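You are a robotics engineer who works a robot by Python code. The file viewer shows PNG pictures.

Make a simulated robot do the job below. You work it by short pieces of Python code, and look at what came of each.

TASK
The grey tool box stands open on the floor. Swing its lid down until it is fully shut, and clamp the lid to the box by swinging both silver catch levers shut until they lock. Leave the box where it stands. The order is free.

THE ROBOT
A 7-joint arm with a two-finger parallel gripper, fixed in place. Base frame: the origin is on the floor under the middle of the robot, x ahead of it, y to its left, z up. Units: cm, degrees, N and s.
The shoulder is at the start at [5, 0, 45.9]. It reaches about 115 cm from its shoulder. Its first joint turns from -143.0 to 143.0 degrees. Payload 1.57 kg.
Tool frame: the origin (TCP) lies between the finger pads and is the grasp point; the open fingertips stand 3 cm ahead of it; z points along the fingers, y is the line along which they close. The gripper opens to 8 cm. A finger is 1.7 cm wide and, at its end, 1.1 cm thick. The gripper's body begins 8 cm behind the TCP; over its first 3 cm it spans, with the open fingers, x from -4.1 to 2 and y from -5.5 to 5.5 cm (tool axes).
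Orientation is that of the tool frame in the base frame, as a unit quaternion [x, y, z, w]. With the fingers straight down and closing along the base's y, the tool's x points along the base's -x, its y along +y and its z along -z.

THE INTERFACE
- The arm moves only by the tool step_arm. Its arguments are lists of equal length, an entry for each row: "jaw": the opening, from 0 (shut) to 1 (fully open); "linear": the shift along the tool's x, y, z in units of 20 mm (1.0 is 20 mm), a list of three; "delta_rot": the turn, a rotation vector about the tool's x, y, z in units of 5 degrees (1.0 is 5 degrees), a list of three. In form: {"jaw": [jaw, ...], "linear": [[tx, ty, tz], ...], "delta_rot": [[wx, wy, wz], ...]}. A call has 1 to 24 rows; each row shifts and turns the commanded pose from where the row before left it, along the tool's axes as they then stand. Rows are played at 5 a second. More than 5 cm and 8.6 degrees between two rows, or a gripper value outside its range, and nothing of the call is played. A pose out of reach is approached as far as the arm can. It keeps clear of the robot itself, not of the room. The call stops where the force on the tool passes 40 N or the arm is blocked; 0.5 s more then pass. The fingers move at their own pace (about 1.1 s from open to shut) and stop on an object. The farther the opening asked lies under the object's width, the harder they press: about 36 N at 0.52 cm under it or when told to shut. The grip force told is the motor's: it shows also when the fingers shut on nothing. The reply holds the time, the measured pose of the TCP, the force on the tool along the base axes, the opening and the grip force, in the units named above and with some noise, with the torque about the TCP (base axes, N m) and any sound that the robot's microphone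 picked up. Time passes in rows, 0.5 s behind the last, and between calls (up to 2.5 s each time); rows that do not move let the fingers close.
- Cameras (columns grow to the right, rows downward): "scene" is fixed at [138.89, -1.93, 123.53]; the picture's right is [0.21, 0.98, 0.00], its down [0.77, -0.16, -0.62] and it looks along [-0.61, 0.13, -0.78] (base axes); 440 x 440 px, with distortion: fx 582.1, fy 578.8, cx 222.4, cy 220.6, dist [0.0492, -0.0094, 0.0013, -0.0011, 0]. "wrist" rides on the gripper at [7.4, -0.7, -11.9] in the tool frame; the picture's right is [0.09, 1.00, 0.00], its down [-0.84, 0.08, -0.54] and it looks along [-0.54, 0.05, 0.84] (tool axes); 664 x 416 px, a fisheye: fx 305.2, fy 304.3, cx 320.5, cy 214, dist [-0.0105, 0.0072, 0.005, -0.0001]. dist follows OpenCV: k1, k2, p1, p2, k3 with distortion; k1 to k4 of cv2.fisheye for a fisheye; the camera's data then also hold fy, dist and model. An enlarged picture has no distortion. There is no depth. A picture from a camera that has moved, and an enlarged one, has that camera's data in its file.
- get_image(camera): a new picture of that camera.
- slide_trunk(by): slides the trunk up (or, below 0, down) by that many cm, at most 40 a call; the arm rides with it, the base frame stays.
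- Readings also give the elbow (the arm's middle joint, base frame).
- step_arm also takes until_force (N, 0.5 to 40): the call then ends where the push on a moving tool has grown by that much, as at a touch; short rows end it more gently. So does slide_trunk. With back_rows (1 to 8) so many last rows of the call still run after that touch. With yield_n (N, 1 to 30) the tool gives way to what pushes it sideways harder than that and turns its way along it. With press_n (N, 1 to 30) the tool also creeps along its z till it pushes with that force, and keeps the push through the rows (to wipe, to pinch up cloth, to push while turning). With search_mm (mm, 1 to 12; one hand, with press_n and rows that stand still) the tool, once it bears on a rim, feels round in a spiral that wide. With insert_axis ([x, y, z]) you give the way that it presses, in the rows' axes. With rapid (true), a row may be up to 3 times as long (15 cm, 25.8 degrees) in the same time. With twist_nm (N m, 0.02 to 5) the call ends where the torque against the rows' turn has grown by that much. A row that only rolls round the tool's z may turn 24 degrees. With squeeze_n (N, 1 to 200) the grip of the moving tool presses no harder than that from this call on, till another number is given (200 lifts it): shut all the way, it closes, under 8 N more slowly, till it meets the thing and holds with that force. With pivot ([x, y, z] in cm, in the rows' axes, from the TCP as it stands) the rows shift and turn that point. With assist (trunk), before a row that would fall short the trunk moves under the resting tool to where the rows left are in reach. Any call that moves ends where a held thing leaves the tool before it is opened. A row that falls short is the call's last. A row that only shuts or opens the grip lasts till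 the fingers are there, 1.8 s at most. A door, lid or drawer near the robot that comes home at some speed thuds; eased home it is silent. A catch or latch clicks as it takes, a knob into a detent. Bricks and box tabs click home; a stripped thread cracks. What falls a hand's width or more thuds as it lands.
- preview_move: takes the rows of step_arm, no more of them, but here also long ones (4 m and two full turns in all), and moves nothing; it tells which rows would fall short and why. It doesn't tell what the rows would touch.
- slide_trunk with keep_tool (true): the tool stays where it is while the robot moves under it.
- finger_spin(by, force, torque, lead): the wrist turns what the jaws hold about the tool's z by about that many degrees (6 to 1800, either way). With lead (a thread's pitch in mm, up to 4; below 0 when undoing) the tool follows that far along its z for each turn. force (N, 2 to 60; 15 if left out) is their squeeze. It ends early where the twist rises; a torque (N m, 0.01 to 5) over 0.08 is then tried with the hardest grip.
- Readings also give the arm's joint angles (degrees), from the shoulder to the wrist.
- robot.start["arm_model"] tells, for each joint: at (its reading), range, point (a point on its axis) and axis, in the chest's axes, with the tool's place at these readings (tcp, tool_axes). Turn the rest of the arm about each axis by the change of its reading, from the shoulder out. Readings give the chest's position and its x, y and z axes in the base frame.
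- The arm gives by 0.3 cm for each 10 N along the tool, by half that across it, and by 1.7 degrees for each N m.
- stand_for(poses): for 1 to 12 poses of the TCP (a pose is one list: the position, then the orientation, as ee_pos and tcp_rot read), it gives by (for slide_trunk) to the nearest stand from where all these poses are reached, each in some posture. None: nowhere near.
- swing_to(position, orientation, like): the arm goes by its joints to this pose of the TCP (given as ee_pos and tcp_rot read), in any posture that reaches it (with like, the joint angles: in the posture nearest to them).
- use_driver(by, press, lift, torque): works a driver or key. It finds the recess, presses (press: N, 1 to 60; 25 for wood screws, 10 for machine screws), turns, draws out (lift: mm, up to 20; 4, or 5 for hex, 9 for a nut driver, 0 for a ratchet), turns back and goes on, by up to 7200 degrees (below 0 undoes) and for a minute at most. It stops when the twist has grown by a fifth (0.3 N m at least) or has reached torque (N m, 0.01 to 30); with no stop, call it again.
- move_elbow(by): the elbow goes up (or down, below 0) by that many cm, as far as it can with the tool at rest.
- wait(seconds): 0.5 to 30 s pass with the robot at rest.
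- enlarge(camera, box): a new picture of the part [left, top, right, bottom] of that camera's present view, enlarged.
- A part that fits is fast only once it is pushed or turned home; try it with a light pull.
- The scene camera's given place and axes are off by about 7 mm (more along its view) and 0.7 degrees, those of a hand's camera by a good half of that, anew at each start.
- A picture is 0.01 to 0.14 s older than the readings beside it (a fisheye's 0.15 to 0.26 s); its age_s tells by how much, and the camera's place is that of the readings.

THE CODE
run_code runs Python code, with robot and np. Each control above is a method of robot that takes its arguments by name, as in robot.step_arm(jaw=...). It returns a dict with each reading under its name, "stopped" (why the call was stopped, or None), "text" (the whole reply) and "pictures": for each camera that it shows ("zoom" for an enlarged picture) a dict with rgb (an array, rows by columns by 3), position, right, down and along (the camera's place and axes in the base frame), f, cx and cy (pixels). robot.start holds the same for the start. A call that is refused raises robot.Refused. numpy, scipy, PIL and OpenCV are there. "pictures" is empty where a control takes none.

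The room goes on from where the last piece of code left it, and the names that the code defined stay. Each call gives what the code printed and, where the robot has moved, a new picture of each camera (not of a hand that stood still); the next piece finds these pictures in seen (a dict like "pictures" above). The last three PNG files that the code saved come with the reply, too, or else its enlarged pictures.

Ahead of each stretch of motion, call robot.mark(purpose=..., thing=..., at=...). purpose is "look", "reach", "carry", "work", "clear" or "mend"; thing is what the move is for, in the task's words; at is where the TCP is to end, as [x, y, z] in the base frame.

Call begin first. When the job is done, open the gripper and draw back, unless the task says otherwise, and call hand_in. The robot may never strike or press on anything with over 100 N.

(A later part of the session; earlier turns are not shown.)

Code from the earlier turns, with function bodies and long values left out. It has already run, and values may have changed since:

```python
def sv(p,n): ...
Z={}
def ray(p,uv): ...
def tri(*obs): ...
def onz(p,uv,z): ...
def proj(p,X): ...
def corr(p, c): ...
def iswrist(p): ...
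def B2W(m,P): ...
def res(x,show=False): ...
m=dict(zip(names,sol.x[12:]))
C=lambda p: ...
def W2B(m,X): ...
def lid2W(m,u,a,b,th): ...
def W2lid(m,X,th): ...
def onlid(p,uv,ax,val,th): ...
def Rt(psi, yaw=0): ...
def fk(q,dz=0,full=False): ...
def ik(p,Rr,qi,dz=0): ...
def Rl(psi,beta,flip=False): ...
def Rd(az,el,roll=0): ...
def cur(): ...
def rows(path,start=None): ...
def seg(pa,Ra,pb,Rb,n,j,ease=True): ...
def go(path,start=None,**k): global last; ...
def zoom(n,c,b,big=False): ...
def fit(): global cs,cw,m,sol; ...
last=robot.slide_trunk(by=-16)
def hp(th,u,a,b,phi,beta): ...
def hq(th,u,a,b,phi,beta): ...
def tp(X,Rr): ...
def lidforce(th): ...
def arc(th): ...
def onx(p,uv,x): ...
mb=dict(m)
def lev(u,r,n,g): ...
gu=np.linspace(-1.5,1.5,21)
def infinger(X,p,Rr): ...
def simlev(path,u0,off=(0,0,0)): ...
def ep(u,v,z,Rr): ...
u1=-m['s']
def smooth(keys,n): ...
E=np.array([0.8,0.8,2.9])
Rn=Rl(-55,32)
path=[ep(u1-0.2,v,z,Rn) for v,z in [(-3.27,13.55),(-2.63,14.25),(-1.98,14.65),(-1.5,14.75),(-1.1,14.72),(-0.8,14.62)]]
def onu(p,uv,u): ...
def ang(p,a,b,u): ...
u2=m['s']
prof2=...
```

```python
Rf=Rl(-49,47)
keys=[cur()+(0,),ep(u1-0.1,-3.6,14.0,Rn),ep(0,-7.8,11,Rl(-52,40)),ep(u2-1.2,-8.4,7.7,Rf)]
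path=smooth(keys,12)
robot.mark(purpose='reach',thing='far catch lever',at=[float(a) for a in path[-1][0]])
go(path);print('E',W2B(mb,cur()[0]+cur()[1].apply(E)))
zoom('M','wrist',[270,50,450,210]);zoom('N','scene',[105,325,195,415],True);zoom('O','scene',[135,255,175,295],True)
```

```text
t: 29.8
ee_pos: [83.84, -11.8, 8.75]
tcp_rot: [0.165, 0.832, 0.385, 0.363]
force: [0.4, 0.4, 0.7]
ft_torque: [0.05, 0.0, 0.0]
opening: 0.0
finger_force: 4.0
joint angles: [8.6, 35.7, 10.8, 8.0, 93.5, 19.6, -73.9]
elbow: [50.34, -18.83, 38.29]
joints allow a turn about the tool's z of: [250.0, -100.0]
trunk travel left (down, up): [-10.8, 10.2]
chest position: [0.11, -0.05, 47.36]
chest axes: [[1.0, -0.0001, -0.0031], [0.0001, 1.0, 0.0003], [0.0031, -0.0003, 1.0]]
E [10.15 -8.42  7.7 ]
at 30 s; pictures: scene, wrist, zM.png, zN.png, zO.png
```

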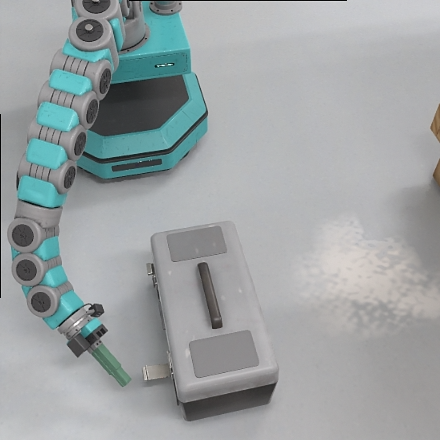

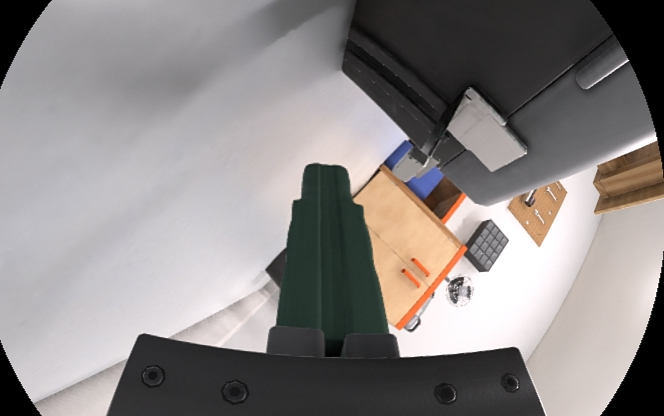

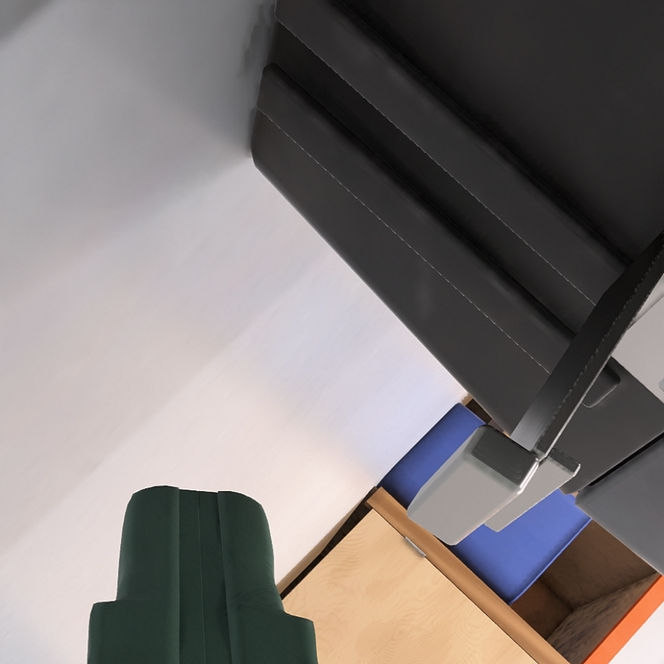

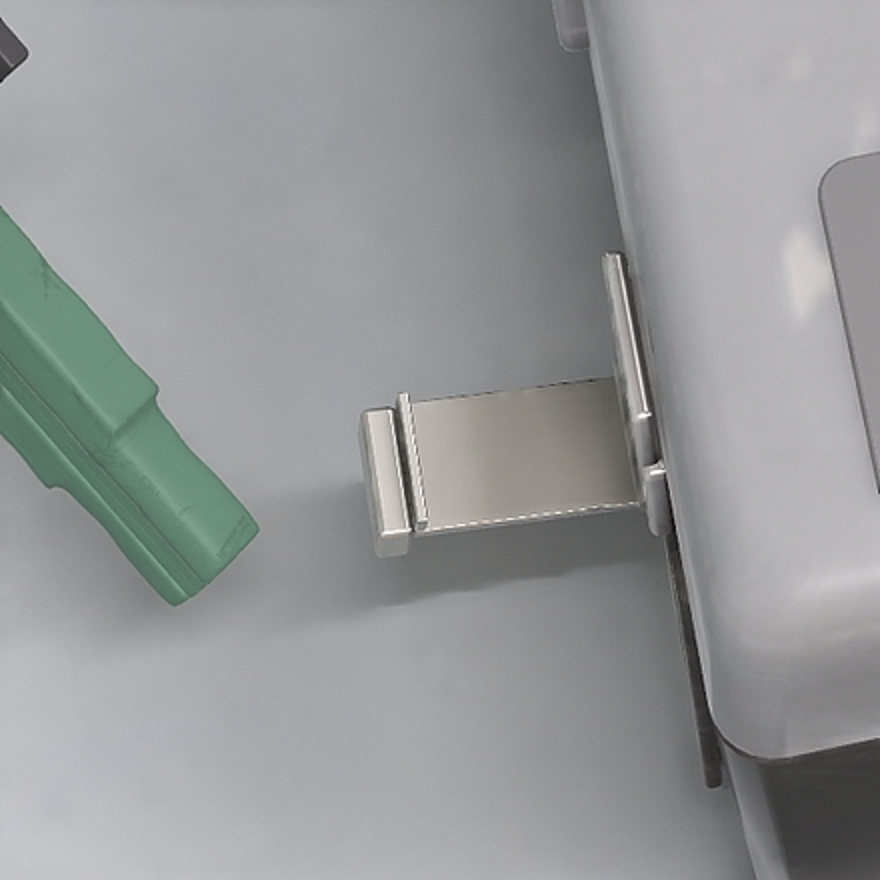

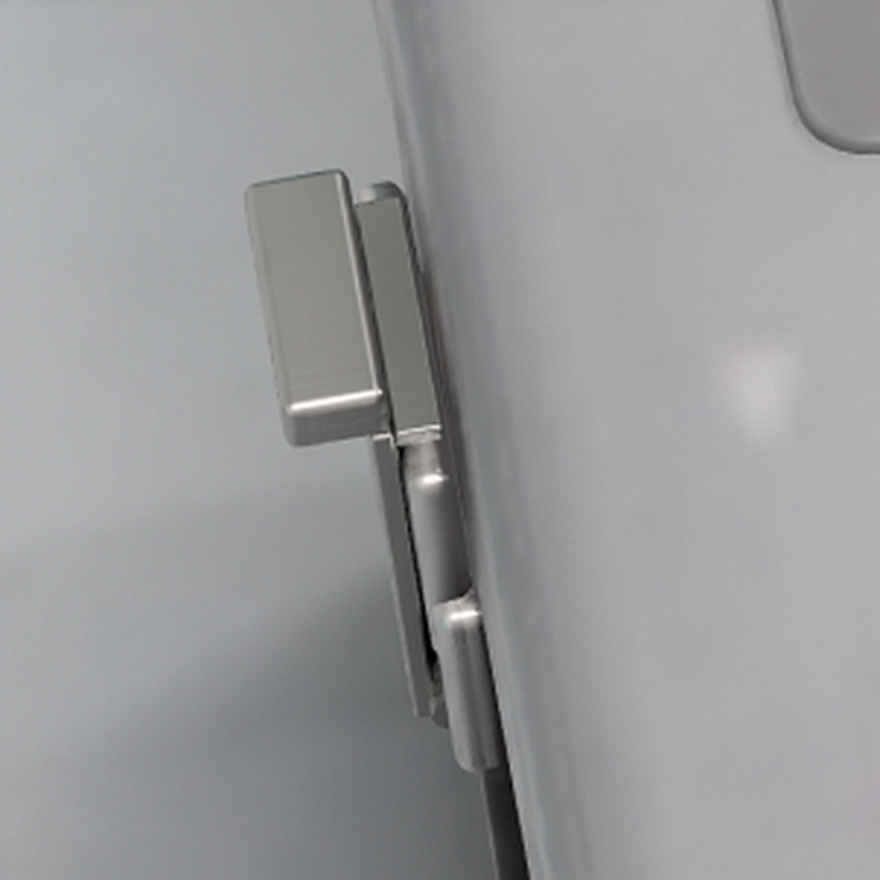

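```python
for nm,a,b in [('hook a',(201.5,197),(578,468)),('hook b',(210.5,260.5),(496,532)),('blk top a',(182,206),(524,489)),('blk top b',(190.5,266),(452,545)),('blk low b',(189,278),(408,513))]:
    X,e=tri((C(Z['N']),a),(C(Z['M']),b));print(nm,W2B(mb,X),e)
print('tip',W2B(mb,tri((C(Z['N']),(128,263)),(C(Z['M']),(255,498)))[0]))
PV=np.array([-0.15,9.45])
LP=np.array([(u,r,-0.15) for u in gu for r in np.linspace(0,5.2,35)]+[(u,r,n) for u in gu for r in np.linspace(5.2,6.0,6) for n in np.linspace(-1.2,-.15,7)])
prof2=[(-6.8,7.5),(-4.8,7.6),(-4.3,9.0),(-4.2,10.4),(-4.0,11.7),(-3.6,12.8),(-3.15,13.6),(-2.6,14.25),(-1.98,14.65),(-1.5,14.75),(-1.1,14.7)]
sw2=[cur()+(0,)]+[ep(u2-0.2,v,z,Rf) for v,z in prof2]
for off in [(0,0,0),(0,0,.4),(0,0,-.4)]: print(off,simlev(sw2,u2,off))
```

```text
hook a [ 9.65 -4.82 10.94] [0.32, 0.32]
hook b [12.68 -4.94 11.  ] [0.24, 0.24]
blk top a [ 9.7  -5.69 10.57] [0.33, 0.33]
blk top b [12.54 -5.8  10.57] [0.25, 0.25]
blk low b [12.6  -5.94  9.58] [0.29, 0.29]
tip [10.48 -8.48  7.66]
(0, 0, 0) [(10, None), (10, None), (26, (-1.2, 6.0, -1.2)), (37, (-0.9, 5.8, -1.2)), (48, (-0.5, 5.5, -1.2)), (60, (-0.5, 5.3, -1.2)), (69, (-0.3, 5.4, -1.2)), (77, (-0.4, 5.5, -1.2)), (84, (-0.4, 5.6, -1.2)), (89, (-0.3, 5.5, -1.2)), (93, (-0.3, 5.4, -1.2))]
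(0, 0, 0.4) [(10, None), (13, (-0.8, 6.0, -1.2)), (29, (-1.0, 6.0, -1.2)), (40, (-0.7, 5.7, -1.2)), (52, (-0.5, 5.2, -1.2)), (63, (-0.4, 5.3, -1.2)), (71, (-0.4, 5.6, -1.2)), (78, (-0.4, 5.9, -1.2)), (84, (-0.3, 5.9, -1.2)), (89, (-0.3, 5.9, -1.2)), (93, (-0.2, 5.7, -1.2))]
(0, 0, -0.4) [(10, None), (10, None), (22, (-1.1, 5.9, -1.2)), (34, (-0.9, 5.9, -1.2)), (45, (-0.6, 5.6, -1.2)), (57, (-0.4, 5.2, -1.2)), (67, (-0.4, 5.2, -1.2)), (76, (-0.4, 5.2, -1.2)), (84, (-0.3, 5.2, -1.2)), (89, (-0.3, 5.2, -1.2)), (93, (-0.4, 5.2, -1.2))]
at 30 s; pictures: none, as the robot has not moved
```

```python
robot.mark(purpose='work',thing='far catch lever',at=[float(a) for a in ep(u2-0.2,-0.9,14.8,Rf)[0]])
pa=[ep(u2+du,v,z,Rf) for du,v,z in [(-.7,-6.7,7.6),(-.2,-4.8,7.8),(-.2,-4.3,9.1),(-.2,-4.2,10.5),(-.2,-4.0,11.8),(-.2,-3.6,12.9),(-.2,-3.15,13.7)]]
go(pa)
if last['stopped'] is None and np.linalg.norm(last['force'])<10:
    go([ep(u2-0.2,v,z,Rf) for v,z in [(-2.6,14.35),(-1.98,14.78),(-1.5,14.9),(-1.15,14.87),(-0.85,14.78)]],until_force=18)
print('E',W2B(mb,cur()[0]+cur()[1].apply(E)))
zoom('P','wrist',[260,70,410,210]);zoom('Q','scene',[145,340,190,385],True)
```

```text
t: 31.6
ee_pos: [84.79, -6.38, 14.94]
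tcp_rot: [0.165, 0.835, 0.377, 0.364]
force: [1.1, -0.3, 0.3]
ft_torque: [-0.01, 0.01, -0.05]
opening: 0.0
finger_force: 4.1
joint angles: [3.7, 31.0, 11.9, 12.7, 95.6, 17.9, -81.5]
elbow: [52.16, -15.64, 45.82]
joints allow a turn about the tool's z of: [250.0, -110.0]
trunk travel left (down, up): [-10.8, 10.2]
chest position: [0.12, -0.04, 47.36]
chest axes: [[1.0, 0.0, -0.0033], [0.0, 1.0, 0.0], [0.0033, 0.0, 1.0]]
t: 33.3
ee_pos: [84.77, -4.43, 15.74]
tcp_rot: [0.165, 0.834, 0.382, 0.363]
force: [0.5, -3.8, -0.4]
ft_torque: [0.0, -0.04, -0.05]
opening: 0.0
finger_force: 3.4
joint angles: [2.0, 30.4, 12.3, 13.5, 96.9, 17.7, -83.1]
elbow: [52.41, -14.18, 46.88]
joints allow a turn about the tool's z of: [260.0, -110.0]
trunk travel left (down, up): [-10.8, 10.2]
chest position: [0.1, -0.04, 47.36]
chest axes: [[1.0, -0.0003, -0.003], [0.0003, 1.0, -0.0001], [0.003, 0.0001, 1.0]]
E [11.2  -1.07 14.67]
at 33 s; pictures: scene, wrist, zP.png, zQ.png
```

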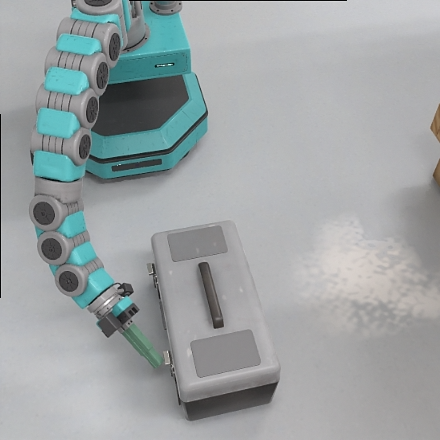

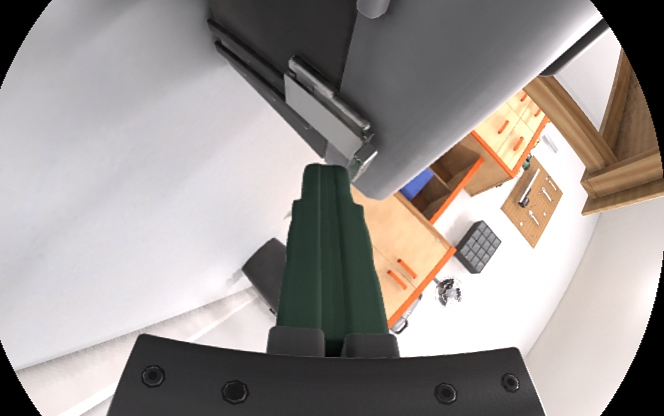

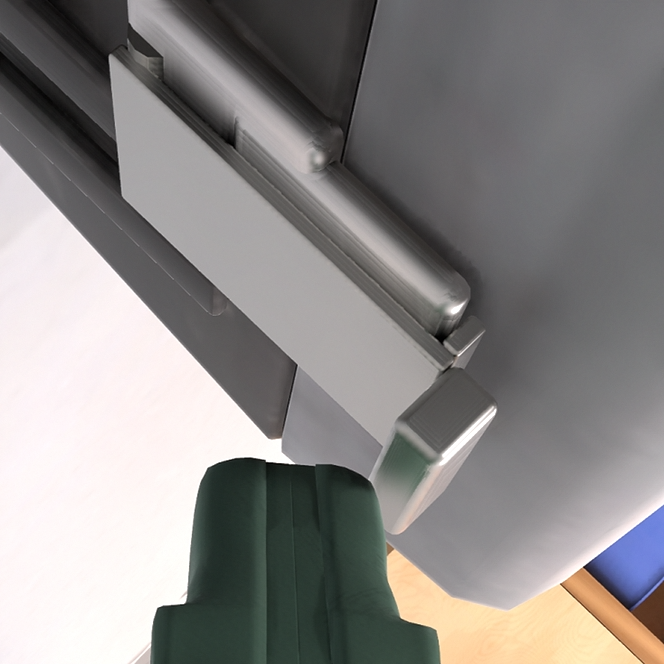

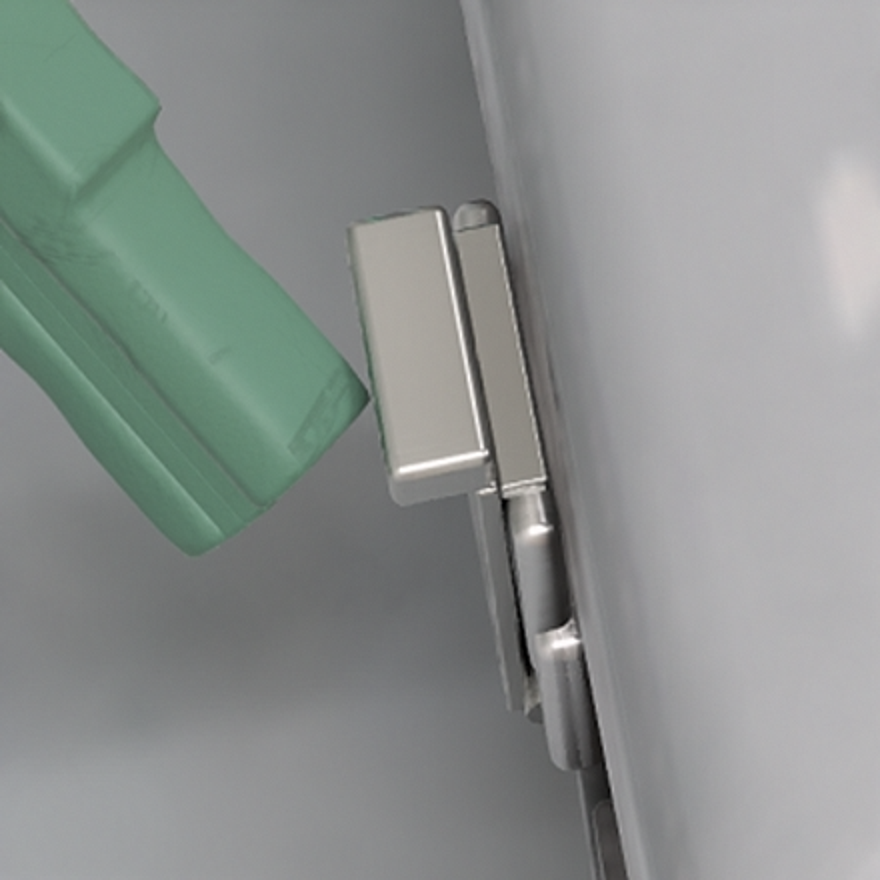

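```python
print('far lever',ang(Z['P'],(111,55),(442,370),9.7)[2],ang(Z['Q'],(255,355),(240,247),12.7)[2])
keys=[cur()+(0,),ep(u2-1,-5,15,Rf),ep(u2-5,-11,20,Rl(-44,42))[:2]+(0.8,),ep(u2-10,-14,28,Rl(-35,35))[:2]+(1,)]
path=smooth(keys,10)
pv=robot.preview_move(**rows(path));print(pv['text'])
if 'every' in pv['text']:
    robot.mark(purpose='clear',thing='far catch lever',at=[float(a) for a in path[-1][0]])
    go(path)
    zoom('R','scene',[135,255,175,295],True);zoom('S','scene',[145,340,190,385],True);zoom('T','scene',[170,325,290,435],True)
```

```text
far lever 89.7 90.5
every row is in reach
t: 36.2
ee_pos: [75.36, -17.17, 29.92]
tcp_rot: [0.089, 0.91, 0.286, 0.287]
force: [0.1, -0.2, -0.8]
ft_torque: [-0.02, 0.0, 0.02]
opening: 7.74
finger_force: 0.1
joint angles: [22.0, 21.1, 7.3, 18.2, 60.3, 15.6, -69.4]
elbow: [45.41, -23.77, 65.19]
joints allow a turn about the tool's z of: [240.0, -110.0]
trunk travel left (down, up): [-10.8, 10.2]
chest position: [0.08, -0.07, 47.36]
chest axes: [[1.0, -0.0001, -0.0026], [0.0001, 1.0, 0.0006], [0.0026, -0.0006, 1.0]]
at 36 s; pictures: scene, wrist, zR.png, zS.png, zT.png
```

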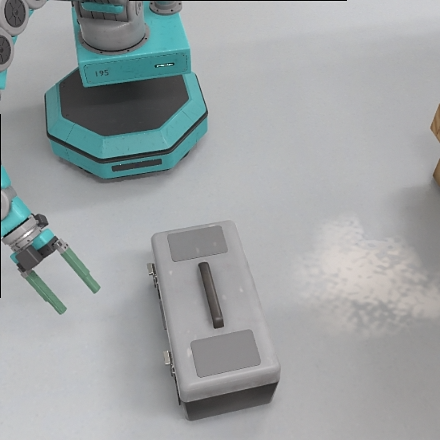

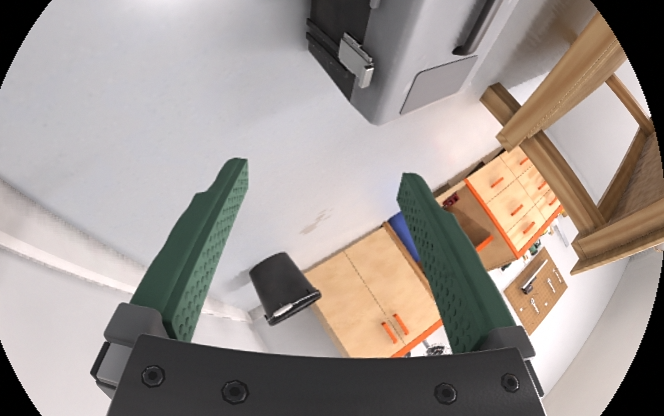

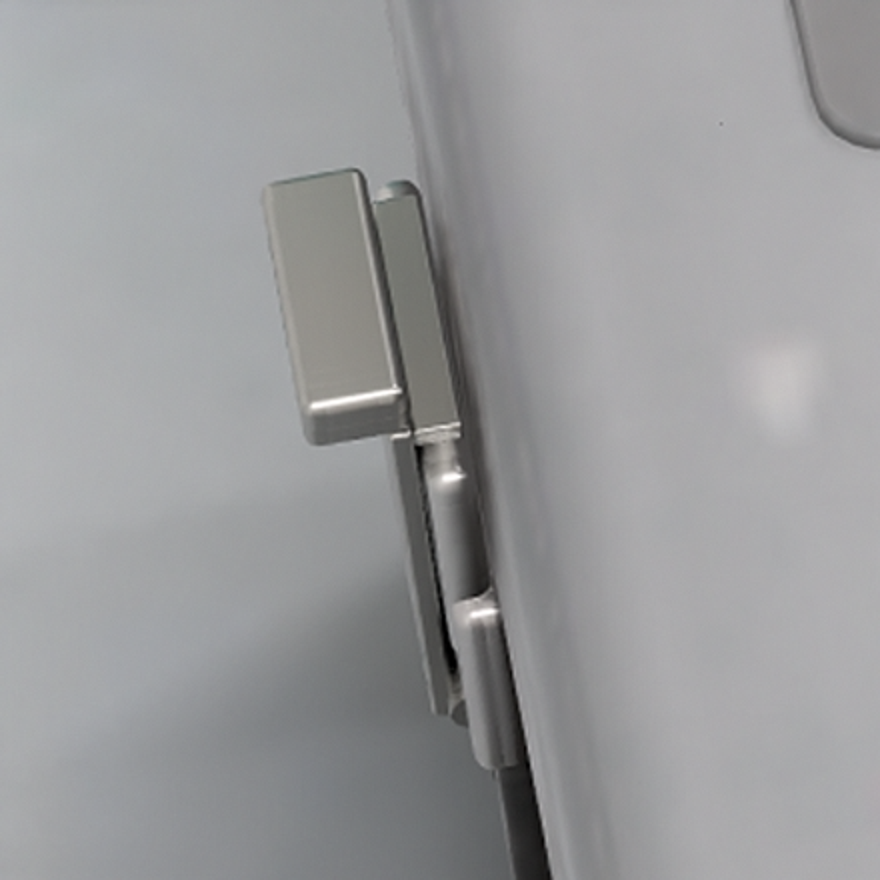

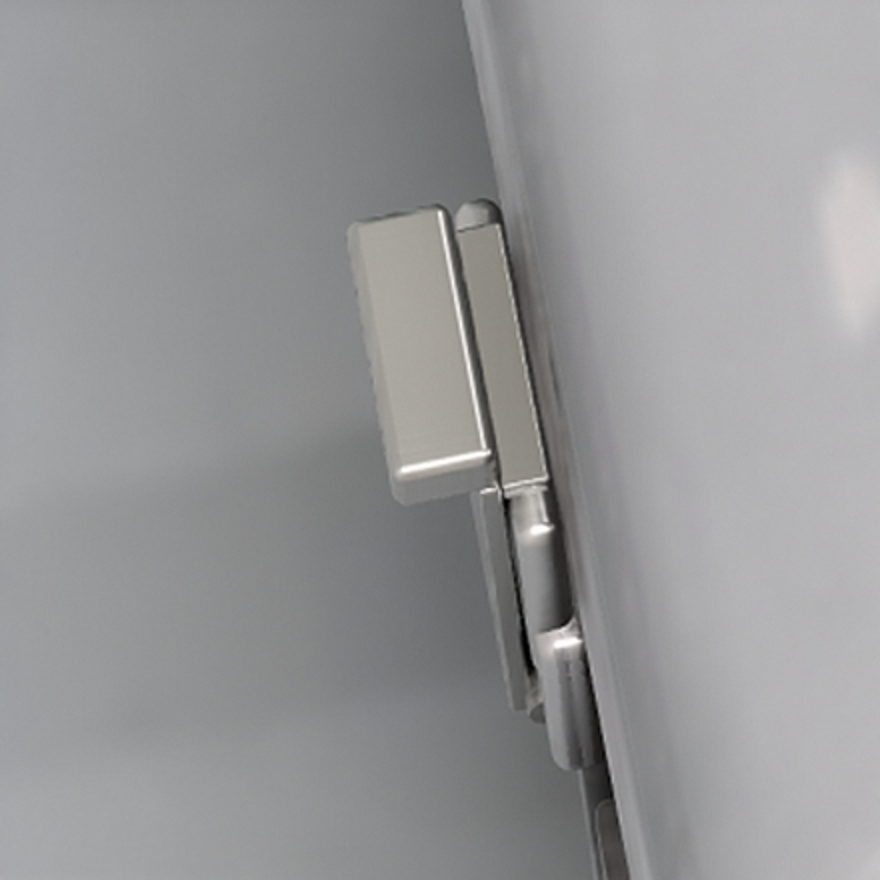

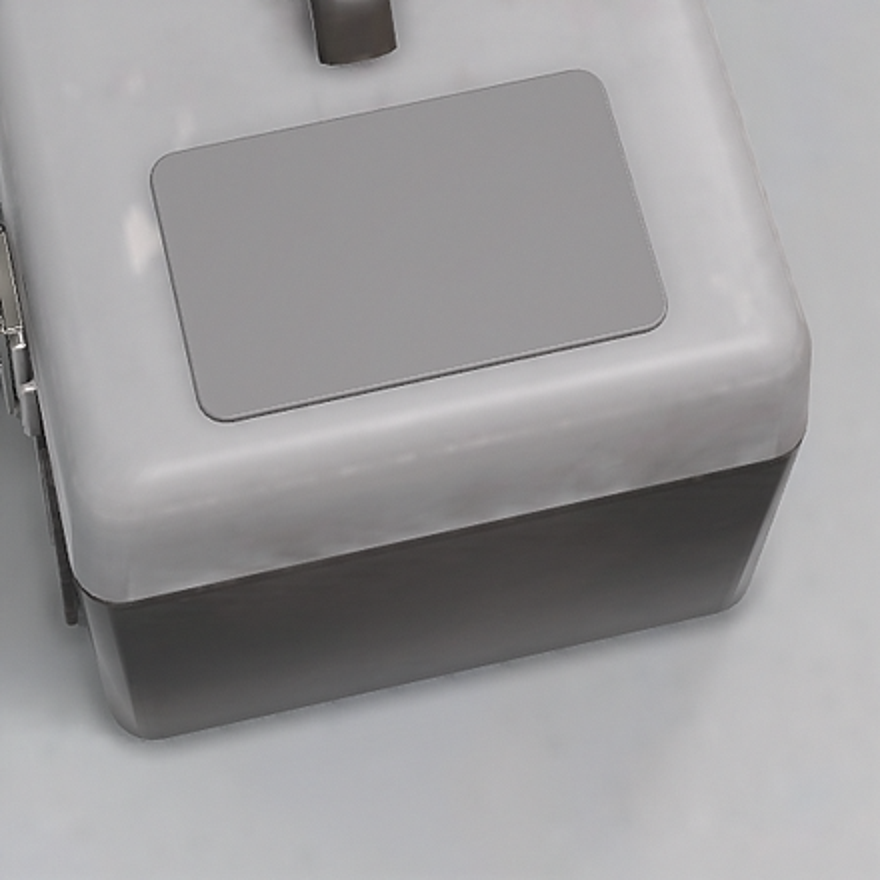

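Request:
hand_in()

```text
Handed in.
```

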